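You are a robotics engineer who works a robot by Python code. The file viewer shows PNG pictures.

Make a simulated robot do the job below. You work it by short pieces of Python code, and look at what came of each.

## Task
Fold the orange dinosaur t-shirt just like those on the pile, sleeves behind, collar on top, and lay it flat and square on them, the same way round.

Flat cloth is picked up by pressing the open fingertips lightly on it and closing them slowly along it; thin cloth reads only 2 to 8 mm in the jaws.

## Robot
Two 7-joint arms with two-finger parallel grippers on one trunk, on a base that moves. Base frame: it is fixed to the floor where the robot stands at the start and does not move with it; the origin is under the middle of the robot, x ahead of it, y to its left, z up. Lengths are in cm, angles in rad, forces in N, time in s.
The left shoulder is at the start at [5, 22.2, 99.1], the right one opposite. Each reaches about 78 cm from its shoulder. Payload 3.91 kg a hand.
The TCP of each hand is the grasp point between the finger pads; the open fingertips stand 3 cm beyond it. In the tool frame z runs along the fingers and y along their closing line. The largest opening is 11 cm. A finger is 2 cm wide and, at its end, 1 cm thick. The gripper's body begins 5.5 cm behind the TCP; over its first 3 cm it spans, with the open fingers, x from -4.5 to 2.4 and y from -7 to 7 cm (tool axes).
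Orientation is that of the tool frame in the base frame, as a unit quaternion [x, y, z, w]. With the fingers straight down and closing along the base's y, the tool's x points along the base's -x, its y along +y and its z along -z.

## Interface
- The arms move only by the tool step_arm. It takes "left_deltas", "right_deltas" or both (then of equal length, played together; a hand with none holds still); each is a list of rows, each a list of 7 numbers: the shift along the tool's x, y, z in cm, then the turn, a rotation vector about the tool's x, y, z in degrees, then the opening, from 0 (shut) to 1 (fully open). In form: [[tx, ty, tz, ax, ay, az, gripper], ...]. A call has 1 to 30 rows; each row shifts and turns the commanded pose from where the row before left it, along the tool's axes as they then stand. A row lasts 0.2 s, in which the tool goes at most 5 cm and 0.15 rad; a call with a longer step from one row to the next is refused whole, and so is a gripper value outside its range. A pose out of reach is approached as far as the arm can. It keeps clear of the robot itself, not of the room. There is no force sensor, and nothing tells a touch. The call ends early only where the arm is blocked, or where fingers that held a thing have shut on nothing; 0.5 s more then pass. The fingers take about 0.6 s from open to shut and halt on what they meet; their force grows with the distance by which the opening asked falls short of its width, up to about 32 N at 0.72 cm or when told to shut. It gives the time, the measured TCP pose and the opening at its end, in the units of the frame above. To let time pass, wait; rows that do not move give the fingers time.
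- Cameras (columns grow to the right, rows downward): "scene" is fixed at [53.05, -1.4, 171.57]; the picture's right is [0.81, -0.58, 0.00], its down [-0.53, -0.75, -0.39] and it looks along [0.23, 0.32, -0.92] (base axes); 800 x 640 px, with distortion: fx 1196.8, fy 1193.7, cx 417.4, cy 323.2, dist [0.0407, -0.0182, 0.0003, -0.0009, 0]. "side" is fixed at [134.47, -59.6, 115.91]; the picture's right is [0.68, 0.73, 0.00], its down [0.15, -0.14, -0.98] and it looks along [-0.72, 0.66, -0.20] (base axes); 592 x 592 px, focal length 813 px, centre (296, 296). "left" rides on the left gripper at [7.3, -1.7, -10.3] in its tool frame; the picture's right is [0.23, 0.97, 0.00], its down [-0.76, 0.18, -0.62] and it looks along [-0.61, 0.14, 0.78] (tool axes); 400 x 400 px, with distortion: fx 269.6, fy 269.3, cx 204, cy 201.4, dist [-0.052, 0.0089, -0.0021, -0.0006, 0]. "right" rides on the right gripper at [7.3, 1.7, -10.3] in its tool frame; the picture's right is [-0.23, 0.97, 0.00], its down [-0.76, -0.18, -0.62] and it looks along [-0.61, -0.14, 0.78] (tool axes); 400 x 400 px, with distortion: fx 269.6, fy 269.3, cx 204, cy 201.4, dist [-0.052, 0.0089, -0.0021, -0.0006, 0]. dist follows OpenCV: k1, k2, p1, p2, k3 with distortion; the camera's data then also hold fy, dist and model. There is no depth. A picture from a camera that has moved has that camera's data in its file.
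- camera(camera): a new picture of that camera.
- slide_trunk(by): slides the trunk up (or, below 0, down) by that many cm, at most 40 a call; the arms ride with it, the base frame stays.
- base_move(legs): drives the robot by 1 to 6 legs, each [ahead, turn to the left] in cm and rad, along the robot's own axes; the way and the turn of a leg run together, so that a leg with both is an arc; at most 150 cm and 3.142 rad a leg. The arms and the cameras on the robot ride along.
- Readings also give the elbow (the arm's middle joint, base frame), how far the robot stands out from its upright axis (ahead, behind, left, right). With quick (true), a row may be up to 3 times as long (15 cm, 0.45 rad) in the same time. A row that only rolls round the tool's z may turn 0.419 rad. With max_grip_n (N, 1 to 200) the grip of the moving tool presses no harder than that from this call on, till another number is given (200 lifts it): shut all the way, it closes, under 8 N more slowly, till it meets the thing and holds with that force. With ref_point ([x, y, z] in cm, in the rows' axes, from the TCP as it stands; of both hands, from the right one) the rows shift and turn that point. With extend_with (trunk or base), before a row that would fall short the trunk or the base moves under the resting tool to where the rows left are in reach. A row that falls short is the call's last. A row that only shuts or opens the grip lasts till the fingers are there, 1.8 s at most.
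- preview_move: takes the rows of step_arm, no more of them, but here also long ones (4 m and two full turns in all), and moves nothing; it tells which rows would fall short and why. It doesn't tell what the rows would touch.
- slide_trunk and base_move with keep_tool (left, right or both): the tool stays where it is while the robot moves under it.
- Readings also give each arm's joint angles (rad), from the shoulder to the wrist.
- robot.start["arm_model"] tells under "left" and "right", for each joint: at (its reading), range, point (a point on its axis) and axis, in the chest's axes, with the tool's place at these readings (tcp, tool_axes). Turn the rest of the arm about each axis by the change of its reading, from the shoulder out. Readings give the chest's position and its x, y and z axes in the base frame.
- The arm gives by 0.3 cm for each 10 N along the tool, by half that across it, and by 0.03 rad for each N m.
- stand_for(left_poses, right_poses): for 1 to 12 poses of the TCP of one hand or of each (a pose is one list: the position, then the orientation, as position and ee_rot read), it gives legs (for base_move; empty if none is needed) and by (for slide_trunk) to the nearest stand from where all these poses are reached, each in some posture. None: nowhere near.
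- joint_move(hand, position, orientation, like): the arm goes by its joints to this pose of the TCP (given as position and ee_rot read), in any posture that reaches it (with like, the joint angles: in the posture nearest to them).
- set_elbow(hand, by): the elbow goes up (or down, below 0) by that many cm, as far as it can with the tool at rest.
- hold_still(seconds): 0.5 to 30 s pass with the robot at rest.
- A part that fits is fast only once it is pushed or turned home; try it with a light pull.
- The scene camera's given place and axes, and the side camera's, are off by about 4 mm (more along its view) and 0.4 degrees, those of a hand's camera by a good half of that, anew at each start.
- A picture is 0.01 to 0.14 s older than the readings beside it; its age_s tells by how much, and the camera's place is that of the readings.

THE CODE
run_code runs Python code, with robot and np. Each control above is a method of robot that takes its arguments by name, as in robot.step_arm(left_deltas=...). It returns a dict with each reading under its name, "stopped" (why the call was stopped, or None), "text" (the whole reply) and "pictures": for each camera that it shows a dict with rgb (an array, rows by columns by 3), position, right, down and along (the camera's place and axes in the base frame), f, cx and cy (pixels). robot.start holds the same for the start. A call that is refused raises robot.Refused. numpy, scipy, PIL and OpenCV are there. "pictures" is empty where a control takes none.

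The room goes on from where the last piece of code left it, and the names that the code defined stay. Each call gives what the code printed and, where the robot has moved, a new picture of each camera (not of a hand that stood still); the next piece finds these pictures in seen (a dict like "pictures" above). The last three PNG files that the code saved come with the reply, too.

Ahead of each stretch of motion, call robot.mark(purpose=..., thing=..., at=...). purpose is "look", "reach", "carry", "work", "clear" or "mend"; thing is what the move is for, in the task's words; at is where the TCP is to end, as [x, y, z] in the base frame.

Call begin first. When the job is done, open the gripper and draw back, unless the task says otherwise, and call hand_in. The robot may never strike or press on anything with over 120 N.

Request:
begin()

```text
The code runs in /workdir/runs/start0.
time_s: 0.0
left_position: [32.19, 24.33, 111.53]
left_ee_rot: [0.0, 1.0, 0.0, 0.0]
left_opening: 10.99
left_joint angles: [-0.185, 2.403, 0.822, 1.703, -0.651, 1.834, -2.436]
left_elbow: [10.61, 41.2, 121.5]
right_position: [33.44, -6.91, 105.2]
right_ee_rot: [0.0, 1.0, 0.0, 0.0]
right_opening: 10.99
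right_joint angles: [2.395, 0.461, -1.696, 1.737, -0.805, 1.696, -1.862]
right_elbow: [23.9, -33.7, 119.2]
trunk travel left (down, up): [-23.3, 24.9]
robot x, y, heading: [-0.03, 0.29, -0.001]
stands out: [38.0, 29.0, 49.0, 40.0]
chest position: [-0.0, -0.0, 99.15]
chest axes: [[1.0, 0.0, 0.0], [0.0, 1.0, 0.0], [0.0, 0.0, 1.0]]
at 0 s; pictures: scene, right, left, side
```

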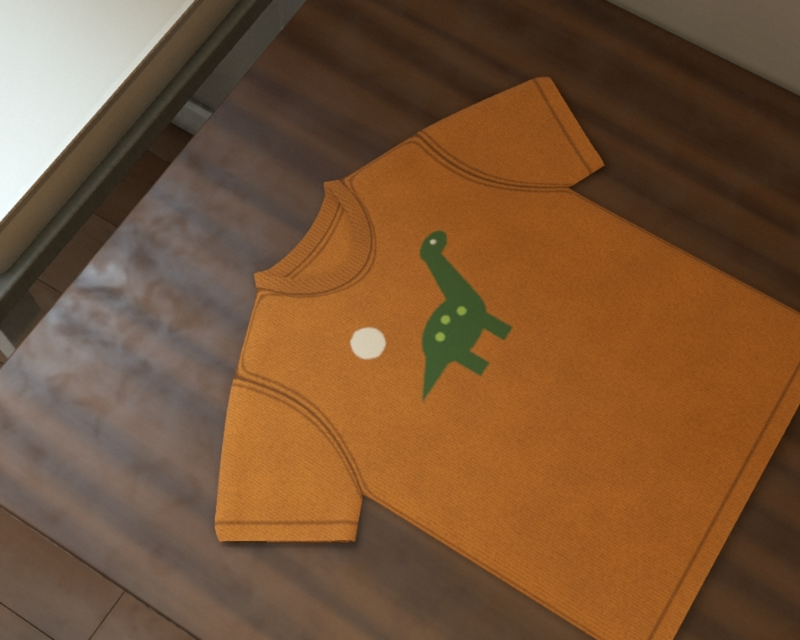

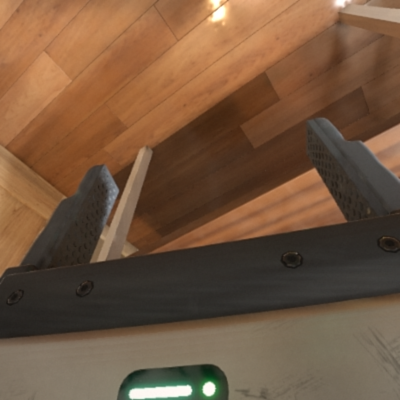

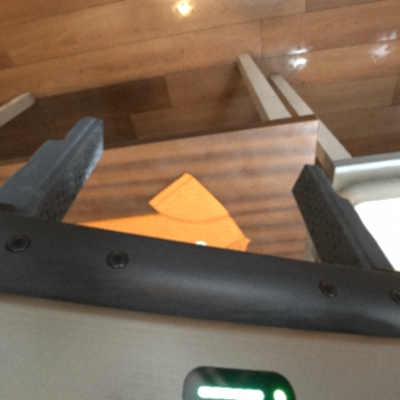

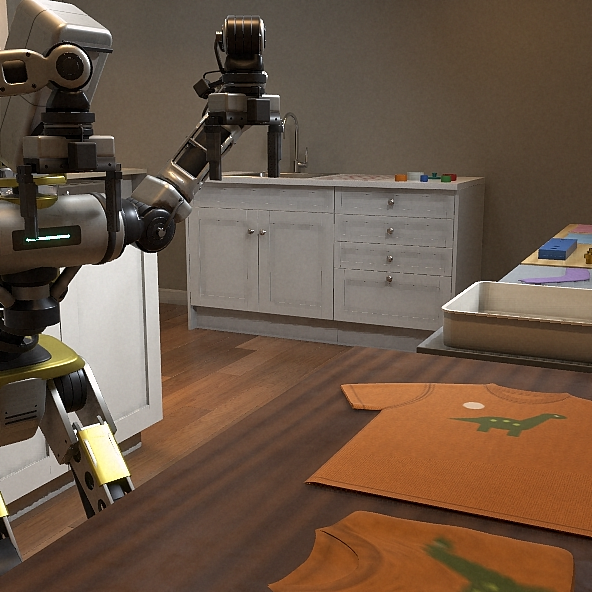

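```python
import json
s=robot.start
for k,v in s.items():
    if k not in('pictures',): print(k, v if k!='arm_model' else json.dumps(v, default=str))
for k,p in s['pictures'].items():
    print(k,{a:(b if a!='rgb' else b.shape) for a,b in p.items()})
print([a for a in dir(robot) if not a.startswith('_')])
from PIL import Image
Image.fromarray(s['pictures']['side']['rgb']).resize((1184,1184),Image.LANCZOS).save('side0.png')
```

```text
stopped None
text time_s: 0.0
left_position: [32.19, 24.33, 111.53]
left_ee_rot: [0.0, 1.0, 0.0, 0.0]
left_opening: 10.99
left_joint angles: [-0.185, 2.403, 0.822, 1.703, -0.651, 1.834, -2.436]
left_elbow: [10.61, 41.2, 121.5]
right_position: [33.44, -6.91, 105.2]
right_ee_rot: [0.0, 1.0, 0.0, 0.0]
right_opening: 10.99
right_joint angles: [2.395, 0.461, -1.696, 1.737, -0.805, 1.696, -1.862]
right_elbow: [23.9, -33.7, 119.2]
trunk travel left (down, up): [-23.3, 24.9]
robot x, y, heading: [-0.03, 0.29, -0.001]
stands out: [38.0, 29.0, 49.0, 40.0]
chest position: [-0.0, -0.0, 99.15]
chest axes: [[1.0, 0.0, 0.0], [0.0, 1.0, 0.0], [0.0, 0.0, 1.0]]
time_s 0.0
left_position [32.19, 24.33, 111.53]
left_ee_rot [0.0, 1.0, 0.0, 0.0]
left_opening 10.99
left_joint angles [-0.185, 2.403, 0.822, 1.703, -0.651, 1.834, -2.436]
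left_elbow [10.61, 41.2, 121.5]
right_position [33.44, -6.91, 105.2]
right_ee_rot [0.0, 1.0, 0.0, 0.0]
right_opening 10.99
right_joint angles [2.395, 0.461, -1.696, 1.737, -0.805, 1.696, -1.862]
right_elbow [23.9, -33.7, 119.2]
trunk travel left (down, up) [-23.3, 24.9]
robot x, y, heading [-0.03, 0.29, -0.001]
stands out [38.0, 29.0, 49.0, 40.0]
chest position [-0.0, -0.0, 99.15]
chest axes [[1.0, 0.0, 0.0], [0.0, 1.0, 0.0], [0.0, 0.0, 1.0]]
arm_model {"left": {"at": [-0.18431, 2.40332, 0.82153, 1.70396, -0.65031, 1.83417, -2.43578], "range": [[-1.15192, 2.96706], [-0.40143, 2.56563], [-2.56563, 2.56563], [0.03491, 2.51327], [-2.86234, 2.86234], [-2.00713, 2.00713], [-3.00197, 3.00197]], "point": [[5.0, 15.78, 0.0], [5.0, 22.22, 0.0], [6.21, 28.23, 6.49], [10.55, 41.17, 22.36], [17.8, 36.59, 26.29], [32.2, 24.33, 31.38], [32.19, 24.33, 25.88]], "axis": [[0.0, -1.0, 0.0], [0.9831, 0.0, -0.1832], [-0.1355, -0.6731, -0.7271], [0.6358, 0.5037, -0.5848], [-0.7351, 0.6261, -0.26], [0.6484, 0.7613, -0.0002], [0.0003, -0.0001, 1.0]], "slides": [false, false, false, false, false, false, false], "tcp": [32.19, 24.33, 12.38], "tool_axes": [[-1.0, -0.0004, 0.0003], [-0.0004, 1.0, 0.0001], [-0.0003, 0.0001, -1.0]]}, "right": {"at": [2.39546, 0.46094, -1.69716, 1.73748, -0.80407, 1.69716, -1.86262], "range": [[-1.15192, 2.96706], [-0.40143, 2.56563], [-2.56563, 2.56563], [0.03491, 2.51327], [-2.86234, 2.86234], [-2.00713, 2.00713], [-3.00197, 3.00197]], "point": [[5.0, -15.78, 0.0], [5.0, -22.22, 0.0], [10.43, -26.2, 5.87], [23.88, -33.68, 20.05], [27.84, -25.51, 22.59], [33.44, -6.91, 25.06], [33.44, -6.91, 19.56]], "axis": [[0.0, -1.0, 0.0], [0.7343, 0.0, -0.6788], [0.608, -0.4448, 0.6576], [-0.6904, 0.1129, 0.7146], [0.2858, 0.9499, 0.1261], [-0.9576, 0.2881, 0.0003], [-0.0002, 0.0002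, -1.0]], "slides": [false, false, false, false, false, false, false], "tcp": [33.43, -6.91, 6.06], "tool_axes": [[-1.0, 0.0004, 0.0002], [0.0004, 1.0, 0.0002], [-0.0002, 0.0002, -1.0]]}}
scene {'position': array([ 53.05,  -1.4 , 171.57]), 'right': array([ 0.8143, -0.5805,  0.    ]), 'down': array([-0.5336, -0.7485, -0.3938]), 'along': array([ 0.2286,  0.3207, -0.9192]), 'f': 1196.8, 'cx': 417.4, 'cy': 323.2, 'fy': 1193.7, 'dist': array([ 0.0407, -0.0182,  0.0003, -0.0009,  0.    ]), 'model': 'radial', 'age_s': 0.04, 'rgb': (640, 800, 3)}
right {'position': array([ 25.96,  -5.03, 115.48]), 'right': array([2.270e-01, 9.738e-01, 5.000e-04]), 'down': array([ 0.7616, -0.178 ,  0.6231]), 'along': array([ 0.6069, -0.141 , -0.7821]), 'f': 269.6, 'cx': 204.0, 'cy': 201.4, 'fy': 269.3, 'dist': array([-0.052 ,  0.0089, -0.0021, -0.0006,  0.    ]), 'model': 'radial', 'age_s': 0.03, 'rgb': (400, 400, 3)}
left {'position': array([ 24.73,  22.62, 121.82]), 'right': array([-2.282e-01,  9.737e-01,  5.000e-04]), 'down': array([0.7614, 0.1782, 0.6233]), 'along': array([ 0.6067,  0.1426, -0.7821]), 'f': 269.6, 'cx': 204.0, 'cy': 201.4, 'fy': 269.3, 'dist': array([-0.052 ,  0.0089, -0.0021, -0.0006,  0.    ]), 'model': 'radial', 'age_s': 0.019, 'rgb': (400, 400, 3)}
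side {'position': array([134.47, -59.6 , 115.91]), 'right': array([0.6784, 0.7347, 0.    ]), 'down': array([ 0.1463, -0.1351, -0.98  ]), 'along': array([-0.7199,  0.6649, -0.1991]), 'f': 813.3, 'cx': 296.0, 'cy': 296.0, 'age_s': 0.042, 'rgb': (592, 592, 3)}
['Refused', 'start']
at 0 s; pictures: side0.png
```

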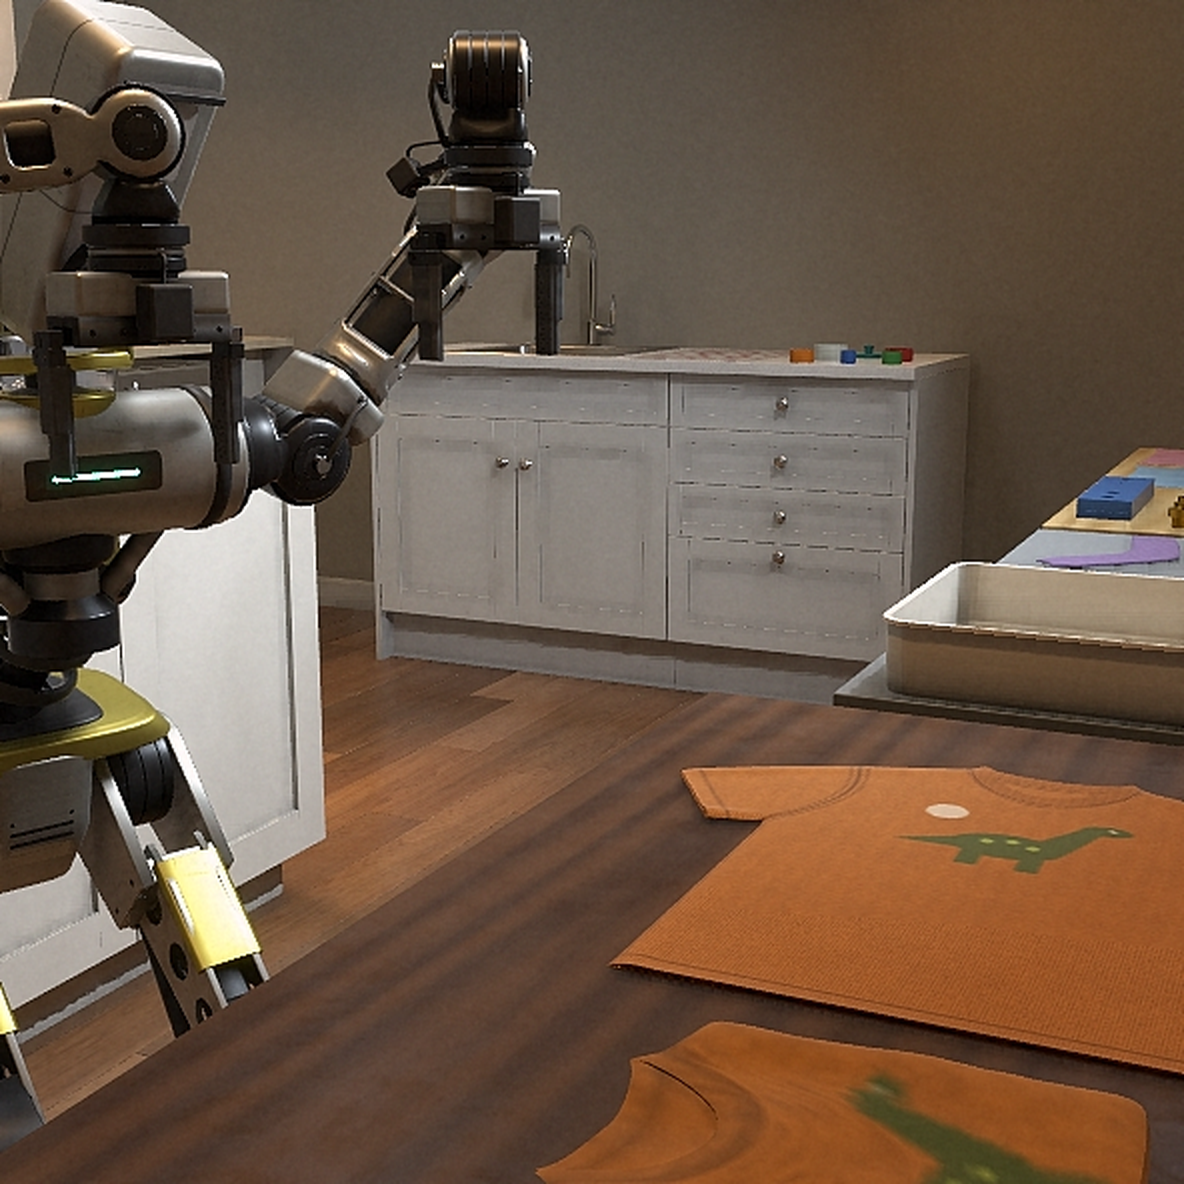

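```python
import cv2
from scipy.spatial.transform import Rotation as R
def K(p): return np.array([[p['f'],0,p['cx']],[0,p.get('fy',p['f']),p['cy']],[0,0,1.]])
def D(p): return np.array(p.get('dist',np.zeros(5)),float)
def Rm(p):
    M=np.array([p['right'],p['down'],p['along']],float)
    u,_,vt=np.linalg.svd(M); return u@vt
def ray(p,uv):
    n=cv2.undistortPoints(np.array(uv,float).reshape(-1,1,2),K(p),D(p)).reshape(-1,2)
    d=np.c_[n,np.ones(len(n))]@Rm(p)
    return d/np.linalg.norm(d,axis=1,keepdims=True)
def onz(p,uv,z):
    d=ray(p,uv);o=np.array(p['position'],float)
    return o+d*((z-o[2])/d[:,2])[:,None]
def proj(p,P):
    P=np.array(P,float).reshape(-1,3)
    Q=(P-np.array(p['position']))@Rm(p).T
    return cv2.projectPoints(Q,np.zeros(3),np.zeros(3),K(p),D(p))[0].reshape(-1,2)
def tri(obs):
    A=np.zeros((3,3));b=np.zeros(3)
    for p,uv in obs:
        d=ray(p,uv)[0];M=np.eye(3)-np.outer(d,d);A+=M;b+=M@np.array(p['position'])
    X=np.linalg.solve(A,b)
    return X,[np.round(np.linalg.norm(np.cross(X-p['position'],ray(p,uv)[0])),2) for p,uv in obs]
def ortho(p,z,x0,x1,y0,y1,s=10,grid=True):
    # top view: up=+x, left=+y
    xs=np.arange(x1,x0,-1/s);ys=np.arange(y1,y0,-1/s)
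    X,Y=np.meshgrid(xs,ys,indexing='ij')
    P=np.c_[X.ravel(),Y.ravel(),np.full(X.size,z)]
    Q=(P-np.array(p['position']))@Rm(p).T
    uv=proj(p,P); bad=(Q[:,2]<=0.1)|(np.hypot(Q[:,0],Q[:,1])>1.3*Q[:,2]); uv[bad]=-10
    uv=uv.reshape(X.shape+(2,)).astype(np.float32)
    im=cv2.remap(p['rgb'],uv[...,0],uv[...,1],cv2.INTER_CUBIC)
    if grid:
        ov=im.copy()
        for x in range(int(np.ceil(x0/5)*5),int(x1)+1,5):
            r=int(round((x1-x)*s));cv2.line(ov,(0,r),(im.shape[1],r),(255,255,255),1)
        for y in range(int(np.ceil(y0/5)*5),int(y1)+1,5):
            c=int(round((y1-y)*s));cv2.line(ov,(c,0),(c,im.shape[0]),(255,255,255),1)
        im=cv2.addWeighted(im,.75,ov,.25,0)
        for x in range(int(np.ceil(x0/5)*5),int(x1)+1,5):
            cv2.putText(im,str(x),(2,int((x1-x)*s)-2),0,.4,(0,255,255),1)
        for y in range(int(np.ceil(y0/5)*5),int(y1)+1,5):
            cv2.putText(im,str(y),(int((y1-y)*s)+2,12),0,.4,(0,255,255),1)
    return im
def save(n,im): Image.fromarray(im).save(n)
P0=robot.start['pictures'];sc=P0['scene'];sd=P0['side']
pairs={'sun':((367.5,343),(473.5,405.5)),'eye':((433,241.5),(557,416)),'tail':((423,401),(447,418.7)),'armpit':((363,493),(382,409.5)),'sleeve_a':((216,538),(341,385)),'sleeve_b':((355,542),(352,408.5)),'collarN':((255,274),(490,383.5))}
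for k,(a,b) in pairs.items(): print(k,tri([(sc,a),(sd,b)]))
```

```text
sun (array([71.75609879, 32.08123634, 78.30953091]), [np.float64(0.02), np.float64(0.02)])
eye (array([81.88991735, 36.69845572, 78.31111579]), [np.float64(0.02), np.float64(0.02)])
tail (array([72.50432654, 25.11719039, 78.31122805]), [np.float64(0.07), np.float64(0.07)])
armpit (array([64.09880799, 21.59311559, 78.25514609]), [np.float64(0.05), np.float64(0.05)])
sleeve_a (array([52.65540507, 25.2902367 , 78.29211111]), [np.float64(0.06), np.float64(0.06)])
sleeve_b (array([61.3041891 , 18.62351769, 78.39779388]), [np.float64(0.11), np.float64(0.11)])
collarN (array([67.37559297, 42.89024597, 78.2369846 ]), [np.float64(0.22), np.float64(0.22)])
at 0 s; pictures: none, as the robot has not moved
```

```python
save('o1.png',ortho(sc,78.3,35,115,-25,65,10))
save('o2.png',ortho(sd,78.3,35,115,-45,65,9))
save('o3.png',ortho(P0['left'],78.3,15,115,-45,75,8))
```

```text
at 0 s; pictures: o1.png, o2.png, o3.png
```

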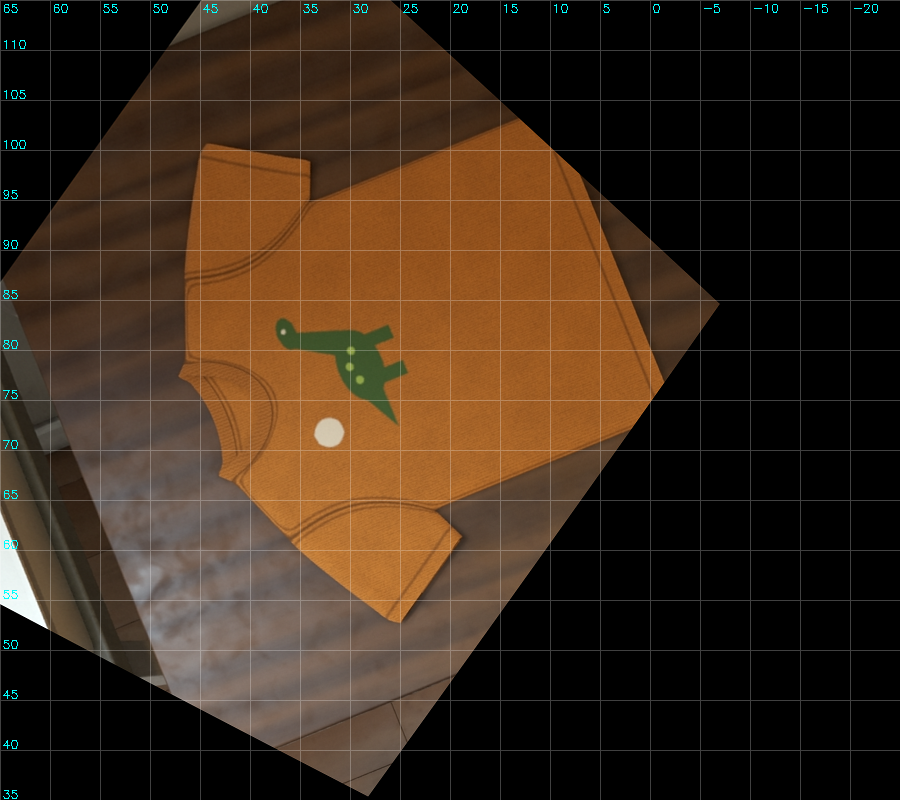

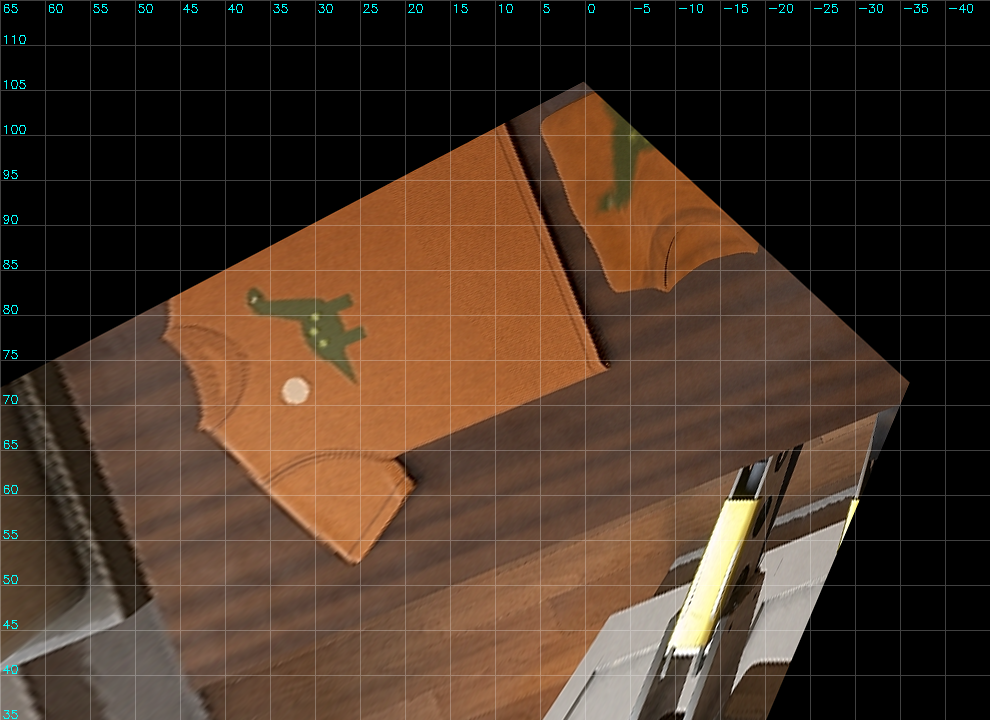

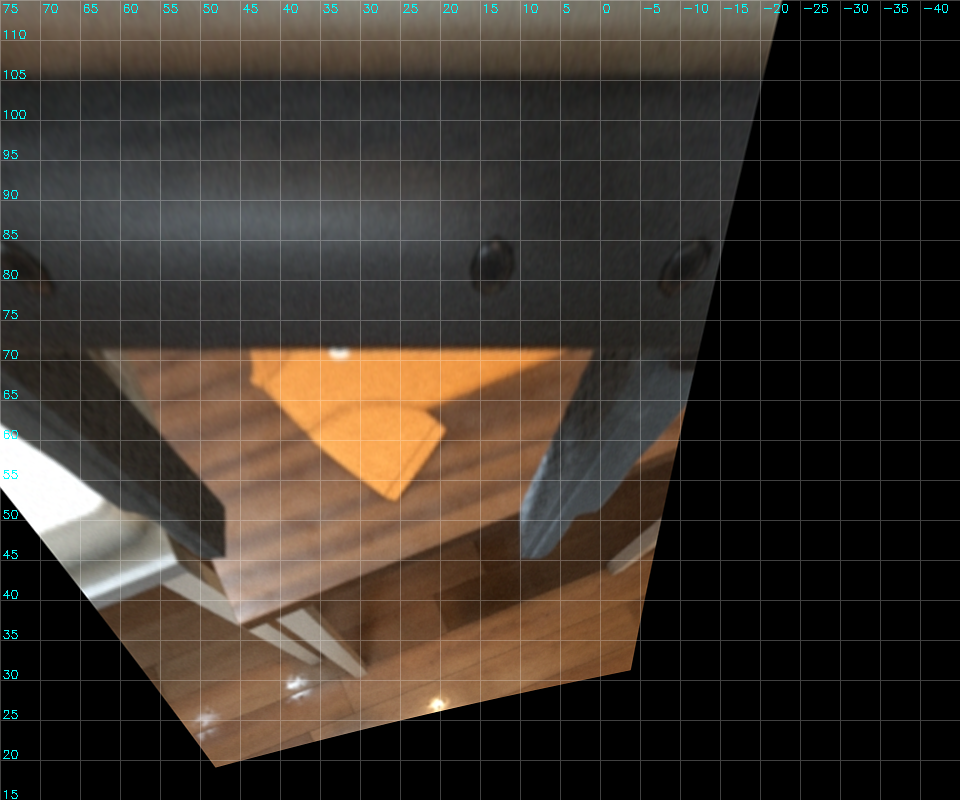

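```python
ZS=78.3
e=onz(sc,[(0,505),(200,639)],77.7);print('near edge',e, np.degrees(np.arctan2(e[1,0]-e[0,0],e[0,1]-e[1,1])))
e=onz(sd,[(0,575.5),(354,347.5)],77.7);print('near edge side',e, np.degrees(np.arctan2(e[0,0]-e[1,0],e[1,1]-e[0,1])))
e=onz(sc,[(606,0),(799,96)],77.7);print('far edge',e, np.degrees(np.arctan2(e[1,0]-e[0,0],e[0,1]-e[1,1])))
e=onz(sc,[(363,493),(592,639)],ZS);print('near side of shirt',e, np.degrees(np.arctan2(e[1,0]-e[0,0],e[0,1]-e[1,1])))
e=onz(sc,[(571,187),(799,312)],ZS);print('far side of shirt',e, np.degrees(np.arctan2(e[1,0]-e[0,0],e[0,1]-e[1,1])))
e=onz(sc,[(799,403),(679,639)],ZS);print('hem',e, np.degrees(np.arctan2(e[0,1]-e[1,1],e[0,0]-e[1,0])))
TH=np.radians(22.0)
U=np.array([np.cos(TH),np.sin(TH),0]);V=np.array([-np.sin(TH),np.cos(TH),0]);Z=np.array([0,0,1.])
TM=np.array([U,V,Z])
def toT(P): return np.array(P,float)@TM.T
def toB(P): return np.array(P,float)@TM
def camT(p):
    q=dict(p)
    for k in('position','right','down','along'): q[k]=toT(p[k])
    return q
save('o1.png',ortho(camT(sc),ZS,45,125,-40,35,12))
save('o2.png',ortho(camT(sd),ZS,45,125,-70,35,10))
pts={'collarN':(255,274),'collarF':(325,182),'neckN':(257,290),'neckF':(343,179),'shN':(235,378),'shF':(420,130),'slvN_top':(216,540),'slvN_bot':(355,542),'pitN':(363,493),'slvF_top':(548,77),'slvF_bot':(604,166),'pitF':(571,187),'hem1':(799,403),'hem2':(679,639),'sun':(367.5,343),'eye':(433,241.5),'tail':(423,401)}
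for k,a in pts.items(): print(k,np.round(toT(onz(sc,a,ZS))[0],1))
print('hemN',toT(onz(sd,(306,482.5),ZS)))
for px in [(125,490),(133,488),(100,430),(85,365),(20,560)]:
    d=ray(sd,px)[0];o=sd['position']
    print(px,[np.round(o+d*(y-o[1])/d[1],1) for y in(-10,0,10,15)])
```

```text
near edge [[40.17019853 37.78168535 77.7       ]
 [47.62532746 19.567668   77.7       ]] 22.259640080268724
near edge side [[ 69.11666901 -34.56941132  77.7       ]
 [ 37.5738834   44.08418961  77.7       ]] 21.852474468983885
far edge [[110.85079553  48.4209544   77.7       ]
 [118.43384871  29.52055577  77.7       ]] 21.86121327689249
near side of shirt [[64.12775503 21.61927566 78.3       ]
 [71.86623936  2.14803491 78.3       ]] 21.674431315313498
far side of shirt [[ 95.06677531  33.9702185   78.3       ]
 [103.21861233  13.18636667  78.3       ]] 21.416091970764125
hem [[97.62751335  7.11909137 78.3       ]
 [77.24590829 -1.66219981 78.3       ]] 23.308501348693532
collarN [78.7 14.6 78.3]
collarF [89.5 14.6 78.3]
neckN [77.6 13.6 78.3]
neckF [90.6 13.5 78.3]
shN [70.  10.4 78.3]
shF [98.7 10.4 78.3]
slvN_top [58.2  3.7 78.3]
slvN_bot [63.9 -5.6 78.3]
pitN [67.6 -4.  78.3]
slvF_top [109.9   3.5  78.3]
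slvF_bot [104.3  -5.5  78.3]
pitF [100.9  -4.1  78.3]
hem1 [ 93.2 -30.   78.3]
hem2 [ 71.  -30.5  78.3]
sun [78.6  2.9 78.3]
eye [89.7  3.3 78.3]
tail [76.7 -3.8 78.3]
hemN [[ 67.93591349 -30.19798607  78.3       ]]
(125, 490) [array([ 48.6, -10. ,  71. ]), array([31.3,  0. , 62. ]), array([14. , 10. , 52.9]), array([ 5.3, 15. , 48.4])]
(133, 488) [array([ 50.6, -10. ,  72. ]), array([33.7,  0. , 63.1]), array([16.8, 10. , 54.2]), array([ 8.3, 15. , 49.8])]
(100, 430) [array([ 42.9, -10. ,  77.5]), array([24.5,  0. , 69.7]), array([ 6., 10., 62.]), array([-3.2, 15. , 58.1])]
(85, 365) [array([ 39.8, -10. ,  85.7]), array([20.7,  0. , 79.6]), array([ 1.6, 10. , 73.5]), array([-8. , 15. , 70.4])]
(20, 560) [array([ 14. , -10. ,  46.9]), array([-10.3,   0. ,  33. ]), array([-34.6,  10. ,  19.1]), array([-46.7,  15. ,  12.1])]
at 0 s; pictures: o1.png, o2.png
```

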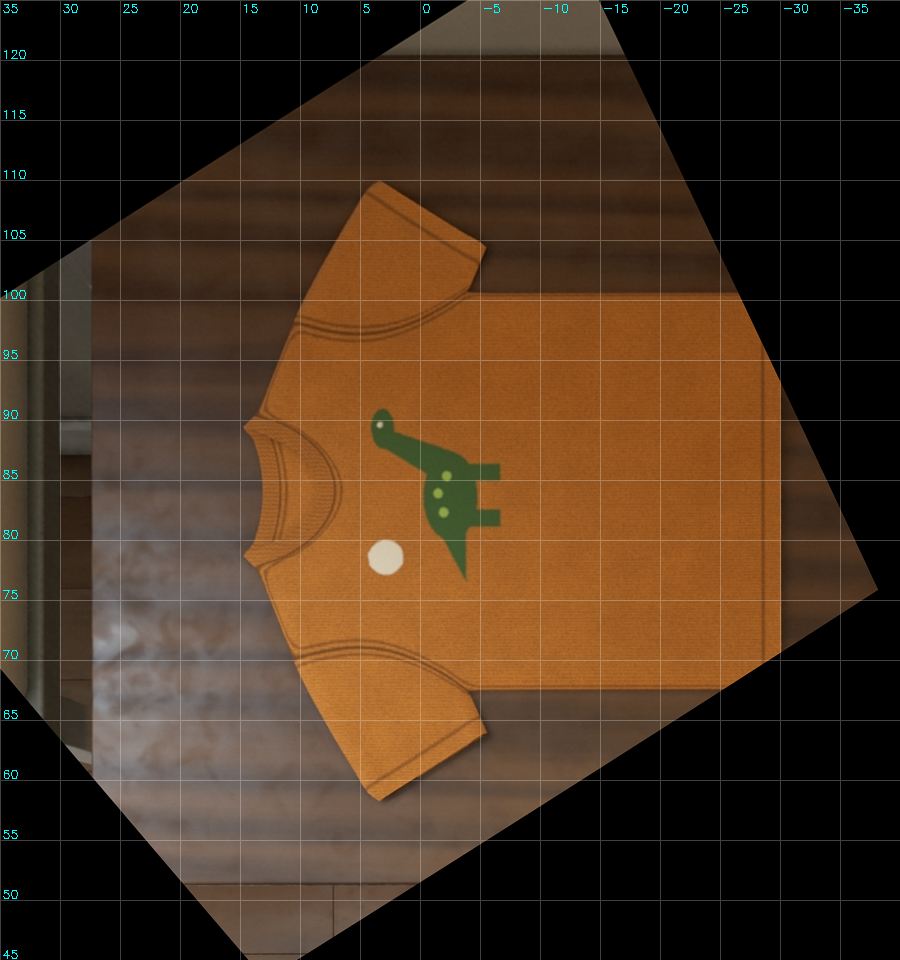

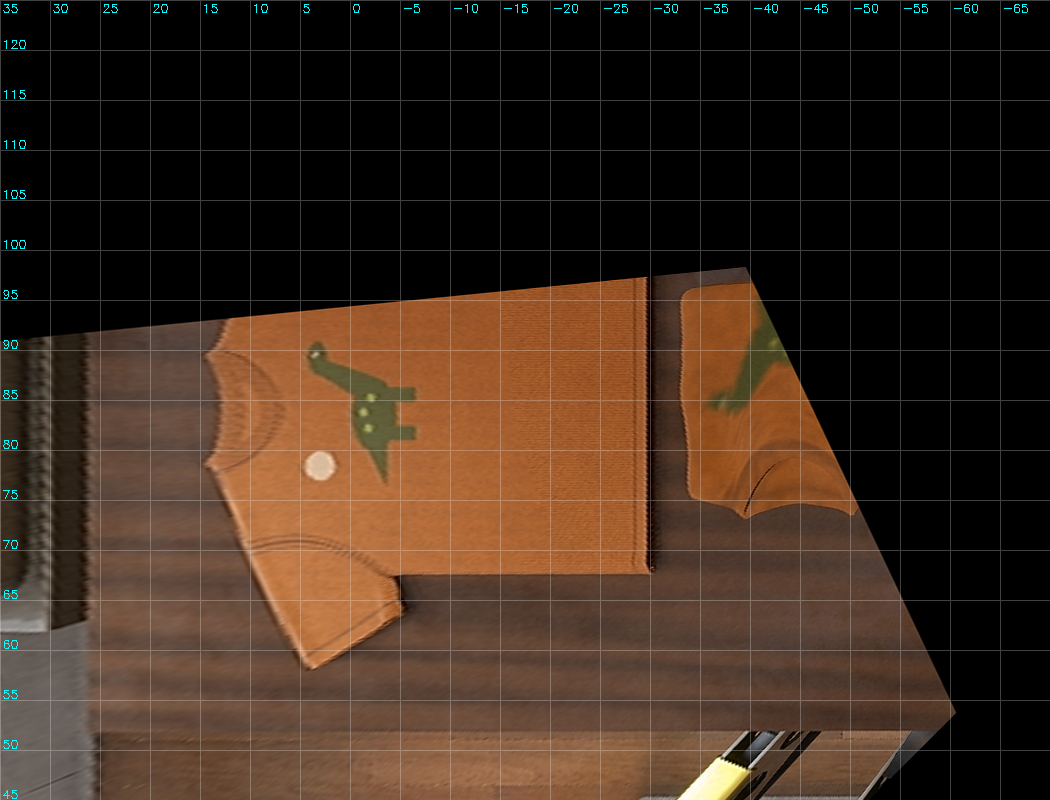

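```python
for px in [(46,238),(85,365),(60,380),(30,372),(97,452),(5,500),(65,395),(25,310),(110,512)]:
    d=ray(sd,px)[0];o=sd['position']
    print(px,[np.round(o+d*(y-o[1])/d[1],1) for y in(-10,-5,0,5,10)])
im=np.ascontiguousarray(cv2.resize(sd['rgb'][150:592,0:250],None,fx=3,fy=3,interpolation=cv2.INTER_CUBIC))
im=np.clip((im/255.)**0.7*255,0,255).astype(np.uint8)
for x in(0,10,20):
    for z in (50,60,70,78,90,99):
        q=proj(sd,[x,0,z])[0];c=(int(q[0]*3),int((q[1]-150)*3));cv2.circle(im,c,3,(255,0,0),-1);cv2.putText(im,f'{x},{z}',c,0,.4,(0,255,255),1)
save('o1.png',im)
def rotT(xdir,zdir):
    z=np.array(zdir,float);z/=np.linalg.norm(z);x=np.array(xdir,float);x-=z*(x@z);x/=np.linalg.norm(x);y=np.cross(z,x)
    return R.from_matrix(np.array([toB(x),toB(y),toB(z)]).T)
RL=rotT([0,1,0],[0,0,-1]);RR=rotT([0,-1,0],[0,0,-1])
def pose(pT,r): return list(map(float,toB(pT)))+list(map(float,r.as_quat()))
def show_stand(res):
    print({k:v for k,v in res.items() if k not in('pictures','text')})
for uu in(75,85,95,100,105):
    res=robot.stand_for(left_poses=[pose([uu,11,80.7],RL)],right_poses=[pose([uu,-29,80.7],RR)]);print(uu,res['text'])
save('o2.png',cv2.resize(P0['right']['rgb'],None,fx=2.5,fy=2.5,interpolation=cv2.INTER_CUBIC))
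save('o3.png',cv2.resize(P0['left']['rgb'],None,fx=2.5,fy=2.5,interpolation=cv2.INTER_CUBIC))
```

```text
(46, 238) [array([ 30.7, -10. , 101.6]), array([ 20.2,  -5. , 100.2]), array([ 9.7,  0. , 98.7]), array([-0.7,  5. , 97.3]), array([-11.2,  10. ,  95.9])]
(85, 365) [array([ 39.8, -10. ,  85.7]), array([30.2, -5. , 82.6]), array([20.7,  0. , 79.6]), array([11.1,  5. , 76.5]), array([ 1.6, 10. , 73.5])]
(60, 380) [array([ 32.3, -10. ,  81.9]), array([22. , -5. , 78.4]), array([11.7,  0. , 75. ]), array([ 1.4,  5. , 71.6]), array([-8.9, 10. , 68.2])]
(30, 372) [array([ 22.7, -10. ,  80.9]), array([11.5, -5. , 77.4]), array([ 0.2,  0. , 73.9]), array([-11.1,   5. ,  70.3]), array([-22.3,  10. ,  66.8])]
(97, 452) [array([ 41.8, -10. ,  74.1]), array([32.5, -5. , 69.9]), array([23.1,  0. , 65.7]), array([13.8,  5. , 61.5]), array([ 4.4, 10. , 57.2])]
(5, 500) [array([  9.7, -10. ,  56. ]), array([-2.9, -5. , 49.9]), array([-15.5,  -0. ,  43.9]), array([-28. ,   5. ,  37.8]), array([-40.6,  10. ,  31.8])]
(65, 395) [array([ 33.5, -10. ,  80. ]), array([23.4, -5. , 76.4]), array([13.2,  0. , 72.8]), array([ 3. ,  5. , 69.1]), array([-7.2, 10. , 65.5])]
(25, 310) [array([ 22.4, -10. ,  90.3]), array([11.2, -5. , 87.7]), array([-0.1,  0. , 85.1]), array([-11.4,   5. ,  82.5]), array([-22.7,  10. ,  79.9])]
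(110, 512) [array([ 44.5, -10. ,  66.5]), array([35.4, -5. , 61.5]), array([26.3, -0. , 56.5]), array([17.3,  5. , 51.5]), array([ 8.2, 10. , 46.5])]
75 legs: [[37.5, 0.0]]
by: 0.0
85 legs: [[0.0, 0.197], [38.24, 0.0], [0.0, 0.065]]
by: 0.0
95 legs: [[45.0, 0.0], [0.0, 0.262]]
by: -10.0
100 legs: None
by: None
105 legs: None
by: None
at 0 s; pictures: scene, side, o1.png, o2.png, o3.png
```

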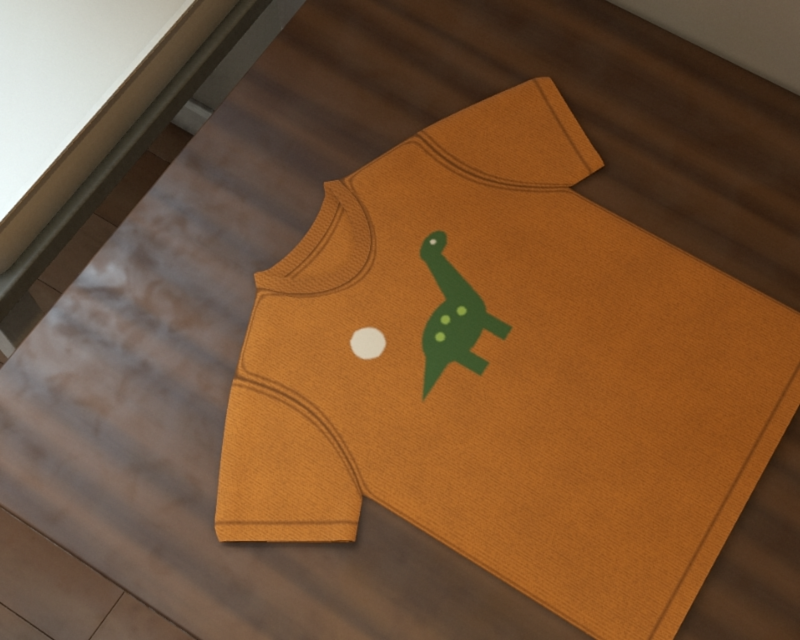

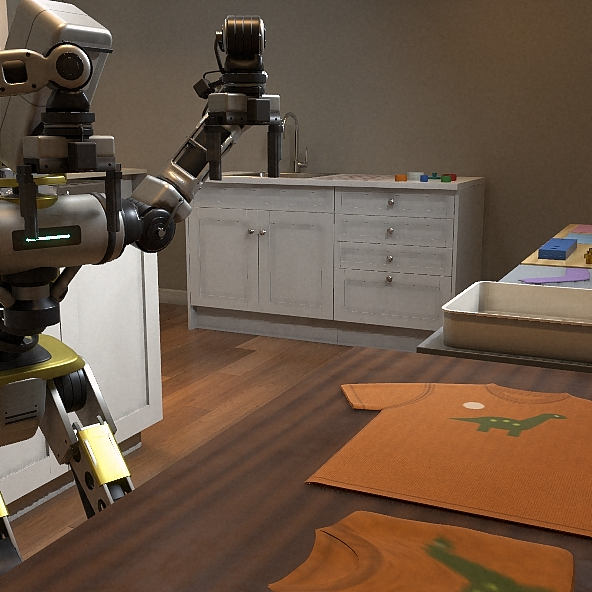

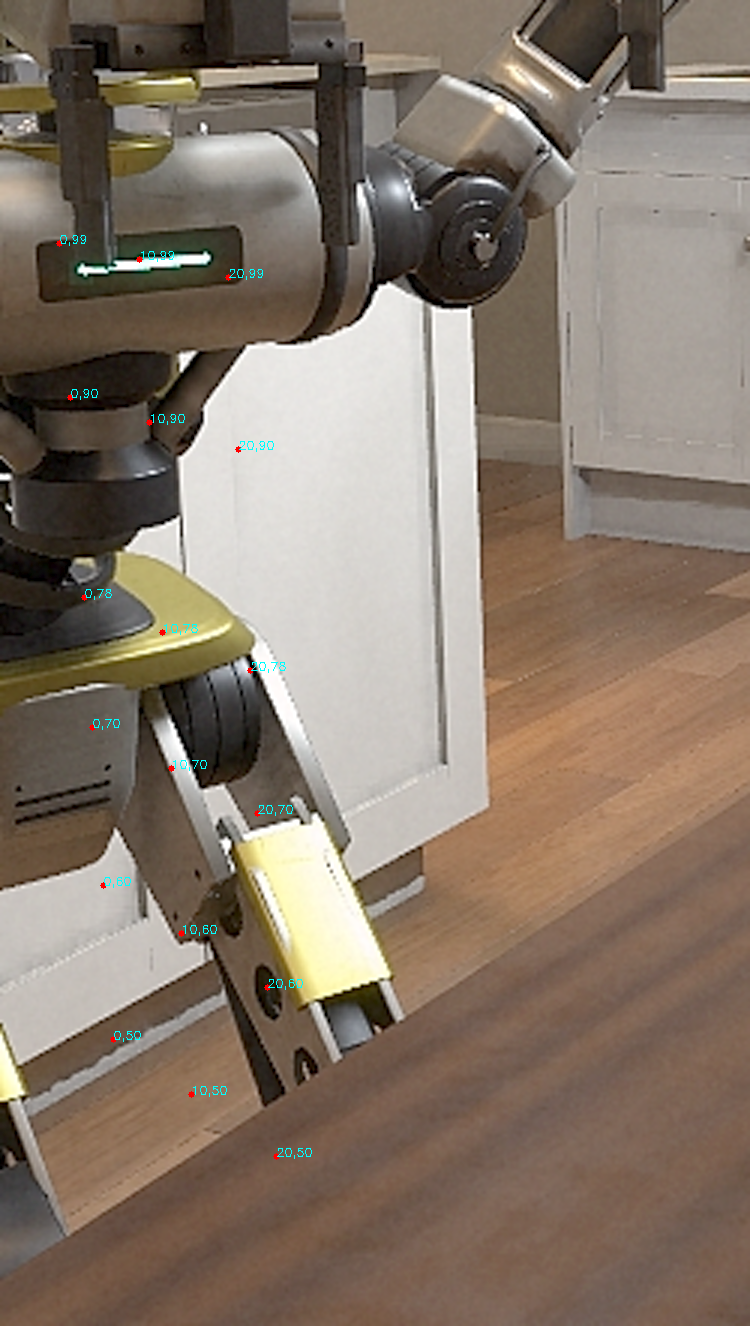

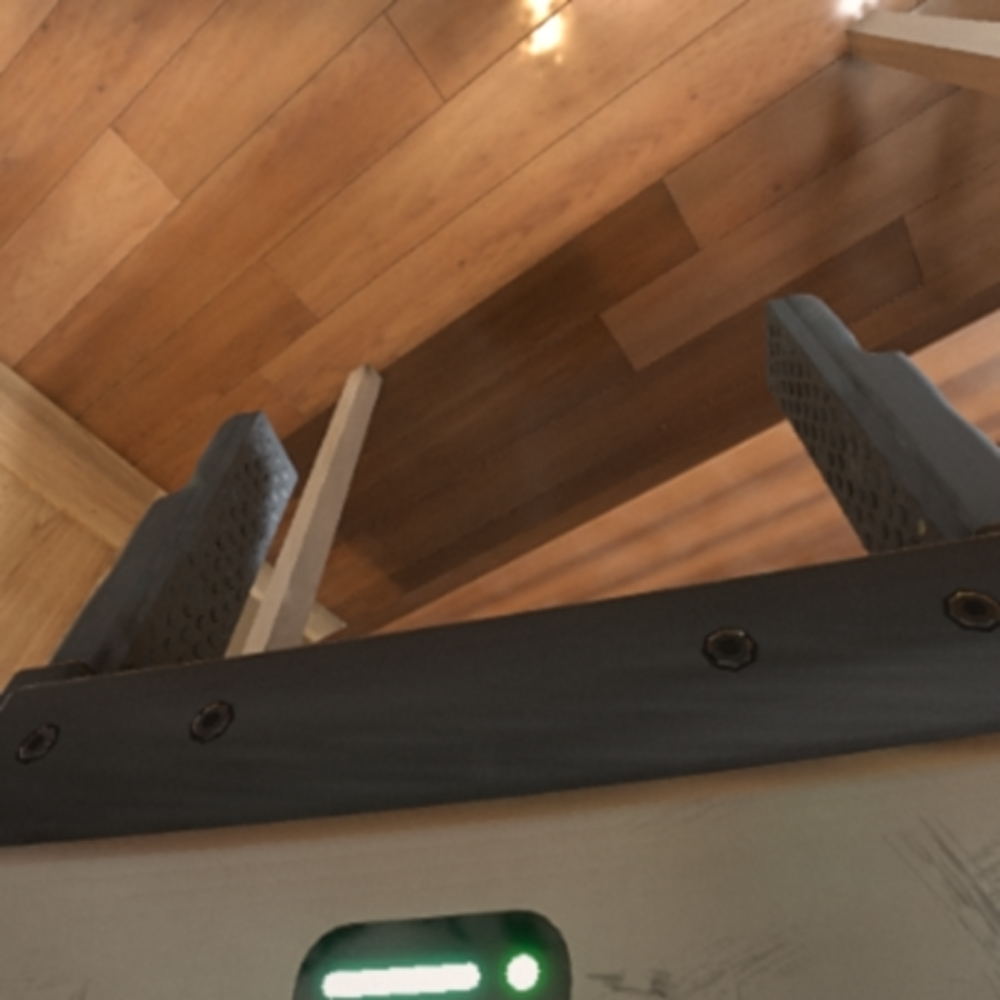

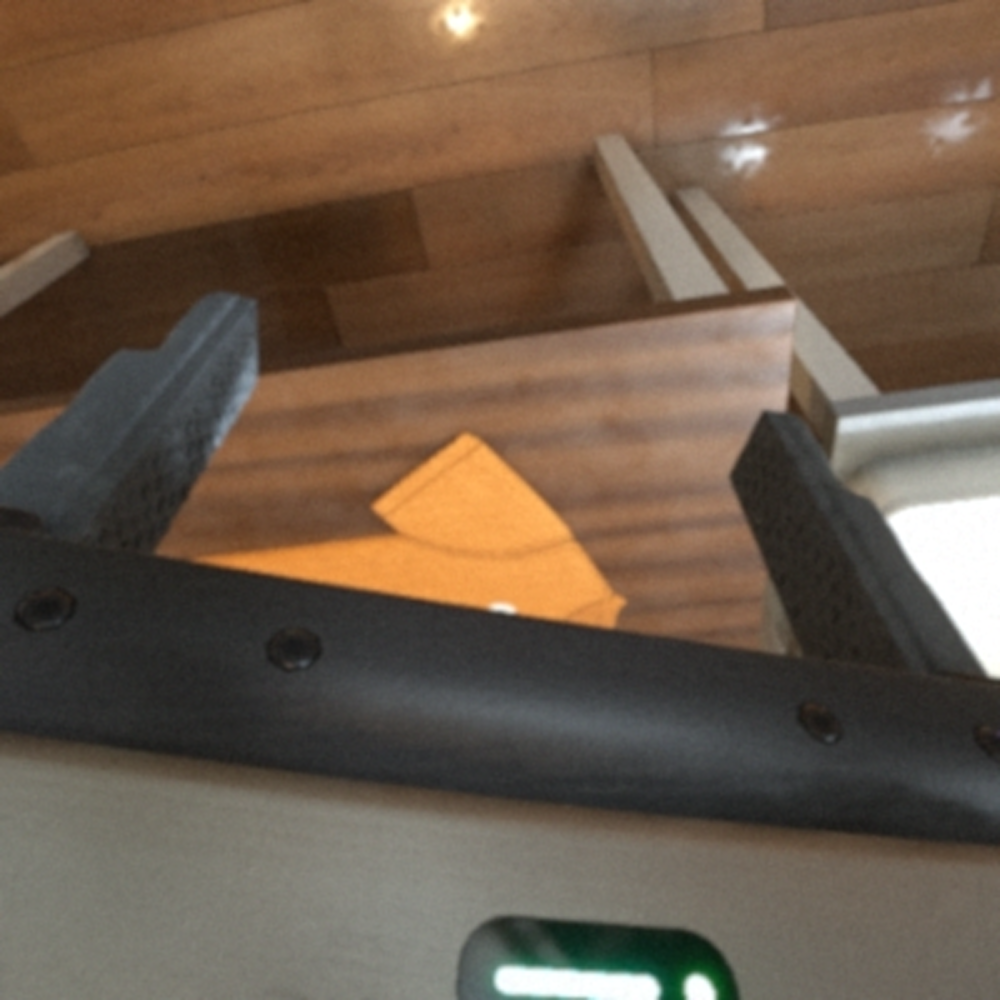

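```python
from scipy.optimize import least_squares
AM=robot.start['arm_model']
def rod(a,t):
    x,y,z=a;Kx=np.array([[0,-z,y],[z,0,-x],[-y,x,0]]);return np.eye(3)+np.sin(t)*Kx+(1-np.cos(t))*Kx@Kx
ARM={}
for h in('left','right'):
    m=AM[h];ax=np.array(m['axis']);ax/=np.linalg.norm(ax,axis=1,keepdims=True)
    ARM[h]=dict(at=np.array(m['at']),rg=np.array(m['range']),pt=np.array(m['point']),ax=ax,tcp=np.array(m['tcp']),R=np.array(m['tool_axes']).T)
def fk(h,q):
    m=ARM[h];Rr=np.eye(3);t=np.zeros(3);pts=[];axs=[]
    for i in range(7):
        pts.append(Rr@m['pt'][i]+t);axs.append(Rr@m['ax'][i])
        Ri=rod(m['ax'][i],q[i]-m['at'][i]);t=t+Rr@(m['pt'][i]-Ri@m['pt'][i]);Rr=Rr@Ri
    return Rr@m['tcp']+t,Rr@m['R'],np.array(pts),np.array(axs)
def ik(h,p,Rt,q0,it=80):
    m=ARM[h];q=np.array(q0,float);lo=m['rg'][:,0]+.03;hi=m['rg'][:,1]-.03
    for k in range(it):
        pc,Rc,pts,axs=fk(h,q)
        e=np.r_[p-pc,20*R.from_matrix(Rt@Rc.T).as_rotvec()]
        if np.linalg.norm(e)<.05:break
        J=np.r_[np.cross(axs,pc-pts).T,20*axs.T]
        for _ in range(3):
            dq=J.T@np.linalg.solve(J@J.T+4*np.eye(6),e)
            bad=((q<=lo+1e-6)&(dq<0))|((q>=hi-1e-6)&(dq>0))
            if not bad.any():break
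            J=J.copy();J[:,bad]=0
        q=np.clip(q+dq*min(1,.3/max(1e-9,abs(dq).max())),lo,hi)
    return q,np.linalg.norm(e),pts
def rT(xdir,zdir):
    z=np.array(zdir,float);z/=np.linalg.norm(z);x=np.array(xdir,float);x-=z*(x@z);x/=np.linalg.norm(x);return np.array([x,np.cross(z,x),z]).T
dn=[0,0,-1]
def seq_eval(st,seqs,verbose=False):
    u0,v0,hd,zc=st;Rz=rod([0,0,1],hd);worst=0;out=[]
    for h in seqs:
        q=ARM[h]['at']
        for n,p,Rt in seqs[h]:
            pc=Rz.T@(np.array(p,float)-[u0,v0,zc]);q,e,pts=ik(h,pc,Rz.T@Rt,q)
            d=np.linalg.norm(pts[5]-pts[1]);worst=max(worst,e);out.append((h,n,e,d))
            if verbose: print(h,n,round(e,2),'d',round(d,1),np.round(q,2),'elbow',np.round(Rz@pts[3]+[u0,v0,zc]))
    return out
xl=[0,1,0];xr=[0,-1,0]
seqs={'left':[('F1',(74,11,81),rT(xl,dn)),('F1up',(80,11,103),rT(xl,dn)),('F1dn',(56,11,81),rT(xl,dn)),('F2',(76,11,81),rT(xl,dn)),('F2up',(60,11,100),rT(xl,dn)),('F2dn',(78,11,81),rT(xl,dn)),('F3',(76,-8,81),rT([1,0,0],dn)),('F3up',(76,-8,108),rT([1,0,0],dn)),('over',(76,-42,108),rT(xl,dn)),('lay',(96,-42,86),rT(xl,dn))],
'right':[('F1',(74,-29,81),rT(xr,dn)),('F1up',(80,-29,103),rT(xr,dn)),('F1dn',(56,-29,81),rT(xr,dn)),('F2',(76,-29,81),rT(xr,dn)),('F2up',(60,-29,100),rT(xr,dn)),('F2dn',(78,-29,81),rT(xr,dn)),('F3',(59,-8,81),rT([-1,0,0],dn)),('F3up',(59,-8,108),rT([-1,0,0],dn)),('over',(76,-59,108),rT(xr,dn)),('lay',(96,-59,86),rT(xr,dn))]}
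for st in[(35,-35,0,107),(35,-42,0,107),(35,-35,-.15,107)]:
    print(st);seq_eval(st,seqs,True)
print('legs',toT(onz(P0['right'],[(340,15),(147,148)],0)),toT(onz(P0['left'],[(30,95),(243,56)],0)))
```

```text
(35, -35, 0, 107)
left F1 4.32 d 41.7 [-0.78  2.54 -0.46  1.7  -2.83 -0.49 -2.58] elbow [ 58.   5. 123.]
left F1up 9.73 d 58.7 [-1.12  2.54 -0.43  0.06 -2.83 -1.98 -2.18] elbow [ 62.   5. 116.]
left F1dn 30.16 d 58.7 [-1.12  1.85 -0.54  0.06 -2.83 -1.98 -2.85] elbow [ 47.  16. 109.]
left F2 28.3 d 58.7 [-1.12  2.43 -0.6   0.06 -2.83 -1.98 -2.36] elbow [ 59.   9. 114.]
left F2up 22.83 d 58.7 [-1.12  2.27 -0.61  0.06 -2.83 -1.98 -2.49] elbow [ 57.  11. 113.]
left F2dn 28.14 d 58.7 [-1.12  2.47 -0.59  0.06 -2.83 -1.98 -2.33] elbow [ 60.   8. 114.]
left F3 39.89 d 58.7 [-1.12  2.54 -0.13  0.06 -2.83 -1.98 -2.97] elbow [ 63.   4. 116.]
left F3up 27.58 d 58.7 [-1.12  2.54  0.14  0.06 -2.83 -1.98 -2.97] elbow [ 63.   4. 116.]
left over 53.27 d 58.7 [-1.12  2.54  0.52  0.06 -2.83 -1.98 -1.76] elbow [ 63.   3. 116.]
left lay 59.32 d 58.7 [-1.12  2.54  0.44  0.06 -2.83 -1.98 -1.81] elbow [ 63.   4. 116.]
right F1 4.8 d 42.4 [ 1.86 -0.   -2.12  1.65 -1.42  1.03 -2.97] elbow [ 70. -59. 107.]
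right F1up 8.27 d 46.5 [ 1.87  0.11 -1.47  1.47 -1.35  1.68 -2.97] elbow [ 70. -58. 110.]
right F1dn 0.04 d 33.1 [ 1.56 -0.05 -1.81  2.08 -1.7   1.37 -2.57] elbow [ 70. -54. 106.]
right F2 5.41 d 43.1 [ 1.84  0.02 -2.1   1.61 -1.46  1.05 -2.97] elbow [ 70. -59. 107.]
right F2up 0.0 d 36.6 [ 2.2   0.06 -1.64  1.93 -0.98  1.34 -2.93] elbow [ 64. -57. 124.]
right F2dn 6.12 d 43.7 [ 1.84  0.02 -2.1   1.57 -1.48  1.04 -2.97] elbow [ 70. -59. 107.]
right F3 7.81 d 47.6 [ 1.34 -0.37 -1.68  1.38 -1.77  1.41 -1.22] elbow [ 64. -45.  94.]
right F3up 6.47 d 50.5 [ 2.27 -0.37 -1.45  1.21 -0.97  1.41 -1.43] elbow [ 57. -45. 128.]
right over 12.25 d 34.0 [ 1.81  0.83 -1.18  2.04 -1.27  1.98 -2.97] elbow [ 61. -78. 113.]
right lay 14.3 d 42.0 [ 2.03  0.48 -2.54  1.68 -1.98  0.67 -2.97] elbow [ 65. -70. 117.]
(35, -42, 0, 107)
left F1 2.3 d 46.8 [-0.9   2.54 -0.53  1.43 -2.83 -0.7  -2.59] elbow [ 60.  -2. 120.]
left F1up 4.64 d 58.7 [-1.12  2.54 -0.55  0.2  -2.83 -1.9  -2.27] elbow [ 62.  -2. 116.]
left F1dn 0.01 d 35.4 [-0.54  2.51 -0.94  1.98 -2.82 -0.37 -2.94] elbow [ 53.  -1. 126.]
left F2 2.55 d 48.4 [-0.96  2.54 -0.49  1.34 -2.83 -0.76 -2.56] elbow [ 61.  -2. 119.]
left F2up 9.24 d 46.6 [-0.36  2.54 -1.07  1.45 -2.83 -1.27 -2.87] elbow [ 49.  -1. 129.]
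left F2dn 2.77 d 50.1 [-1.02  2.54 -0.45  1.24 -2.83 -0.82 -2.52] elbow [ 61.  -2. 118.]
left F3 21.64 d 41.0 [-0.85  2.54 -0.11  1.73 -2.83 -0.58 -2.97] elbow [ 60.  -3. 122.]
left F3up 20.18 d 50.2 [-0.46  2.54 -0.1   1.23 -2.83 -1.66 -2.97] elbow [ 53.  -3. 128.]
left over 19.8 d 30.7 [-0.36  2.54  0.5   2.18 -2.83 -0.45 -1.64] elbow [ 50.  -4. 130.]
left lay 19.5 d 37.1 [-1.12  2.54  0.91  1.91 -1.91  0.6  -2.97] elbow [ 63.  -4. 117.]
right F1 4.72 d 46.7 [ 1.76 -0.17 -2.01  1.43 -1.43  1.13 -2.97] elbow [ 69. -59. 105.]
right F1up 8.67 d 49.6 [ 1.93 -0.07 -1.55  1.3  -1.32  1.58 -2.97] elbow [ 69. -59. 112.]
right F1dn 0.02 d 39.3 [ 1.65 -0.29 -1.84  1.81 -1.57  1.26 -2.62] elbow [ 68. -54. 109.]
right F2 5.44 d 47.2 [ 1.74 -0.16 -2.    1.39 -1.47  1.13 -2.97] elbow [ 69. -59. 105.]
right F2up 0.0 d 42.2 [ 2.09 -0.17 -1.55  1.67 -1.07  1.45 -2.9 ] elbow [ 65. -57. 121.]
right F2dn 6.76 d 48.0 [ 1.85 -0.23 -2.15  1.38 -1.35  0.99 -2.97] elbow [ 69. -59. 108.]
right F3 13.11 d 48.7 [ 1.4  -0.37 -1.77  1.38 -1.7   1.16 -1.21] elbow [ 64. -52.  95.]
right F3up 12.05 d 50.7 [ 2.26 -0.37 -1.47  1.2  -1.02  1.23 -1.39] elbow [ 58. -52. 128.]
right over 9.48 d 35.9 [ 1.79  0.66 -1.15  1.96 -1.28  1.98 -2.97] elbow [ 64. -81. 113.]
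right lay 13.25 d 42.7 [ 2.04  0.32 -2.54  1.65 -1.84  0.63 -2.97] elbow [ 66. -73. 119.]
(35, -35, -0.15, 107)
left F1 1.78 d 40.3 [-0.72  2.54 -0.67  1.76 -2.83 -0.49 -2.56] elbow [ 63.   1. 124.]
left F1up 8.17 d 55.2 [-0.73  2.54 -0.72  0.83 -2.83 -1.65 -2.35] elbow [ 63.   2. 124.]
left F1dn 0.01 d 28.7 [-0.33  2.49 -1.14  2.26 -2.83 -0.17 -2.96] elbow [ 54.   4. 128.]
left F2 2.0 d 41.9 [-0.76  2.54 -0.63  1.69 -2.83 -0.54 -2.53] elbow [ 63.   1. 123.]
left F2up 12.01 d 42.5 [-0.23  2.54 -1.26  1.66 -2.83 -1.22 -2.91] elbow [ 52.   4. 130.]
left F2dn 2.2 d 43.5 [-0.81  2.54 -0.59  1.61 -2.83 -0.59 -2.5 ] elbow [ 64.   1. 122.]
left F3 19.16 d 33.0 [-0.74  2.54 -0.14  2.09 -2.83 -0.16 -2.97] elbow [ 64.   1. 124.]
left F3up 19.57 d 44.4 [-0.23  2.54 -0.22  1.57 -2.83 -1.45 -2.97] elbow [ 53.   2. 130.]
left over 20.13 d 31.0 [-0.39  2.54  0.52  2.17 -2.83 -0.43 -1.49] elbow [ 57.   1. 130.]
left lay 18.05 d 38.2 [-1.12  2.54  0.93  1.86 -1.79  0.66 -2.97] elbow [ 69.  -2. 117.]
right F1 5.81 d 43.9 [ 1.82 -0.14 -2.05  1.56 -1.48  1.06 -2.97] elbow [ 66. -59. 106.]
right F1up 11.32 d 48.4 [ 1.78 -0.01 -1.35  1.33 -1.43  1.73 -2.97] elbow [ 66. -58. 108.]
right F1dn 0.0 d 35.3 [ 1.44 -0.14 -1.75  1.99 -1.75  1.48 -2.71] elbow [ 66. -56. 103.]
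right F2 6.38 d 44.4 [ 1.82 -0.14 -2.06  1.53 -1.5   1.04 -2.97] elbow [ 66. -58. 106.]
right F2up 0.0 d 38.9 [ 2.05 -0.07 -1.51  1.83 -1.1   1.48 -2.97] elbow [ 63. -58. 121.]
right F2dn 7.77 d 45.8 [ 1.59 -0.07 -1.83  1.52 -1.81  1.26 -2.97] elbow [ 66. -56. 114.]
right F3 11.24 d 46.0 [ 1.03 -0.37 -1.51  1.44 -2.05  1.61 -1.34] elbow [ 64. -49. 100.]
right F3up 8.5 d 49.0 [ 2.63 -0.37 -1.7   1.33 -0.46  1.09 -1.73] elbow [ 56. -48. 128.]
right over 13.52 d 36.1 [ 1.77  0.64 -1.15  1.95 -1.34  1.98 -2.97] elbow [ 58. -77. 113.]
right lay 14.96 d 44.1 [ 2.    0.28 -2.54  1.58 -1.98  0.54 -2.97] elbow [ 62. -69. 118.]
legs [[ 55.47866791  22.36055648   0.        ]
 [ 55.42136737 -70.73009398   0.        ]] [[ 5.52280460e+01 -7.08251879e+01 -1.42108547e-14]
 [ 5.48391774e+01  2.42614662e+01  0.00000000e+00]]
at 0 s; pictures: none, as the robot has not moved
```

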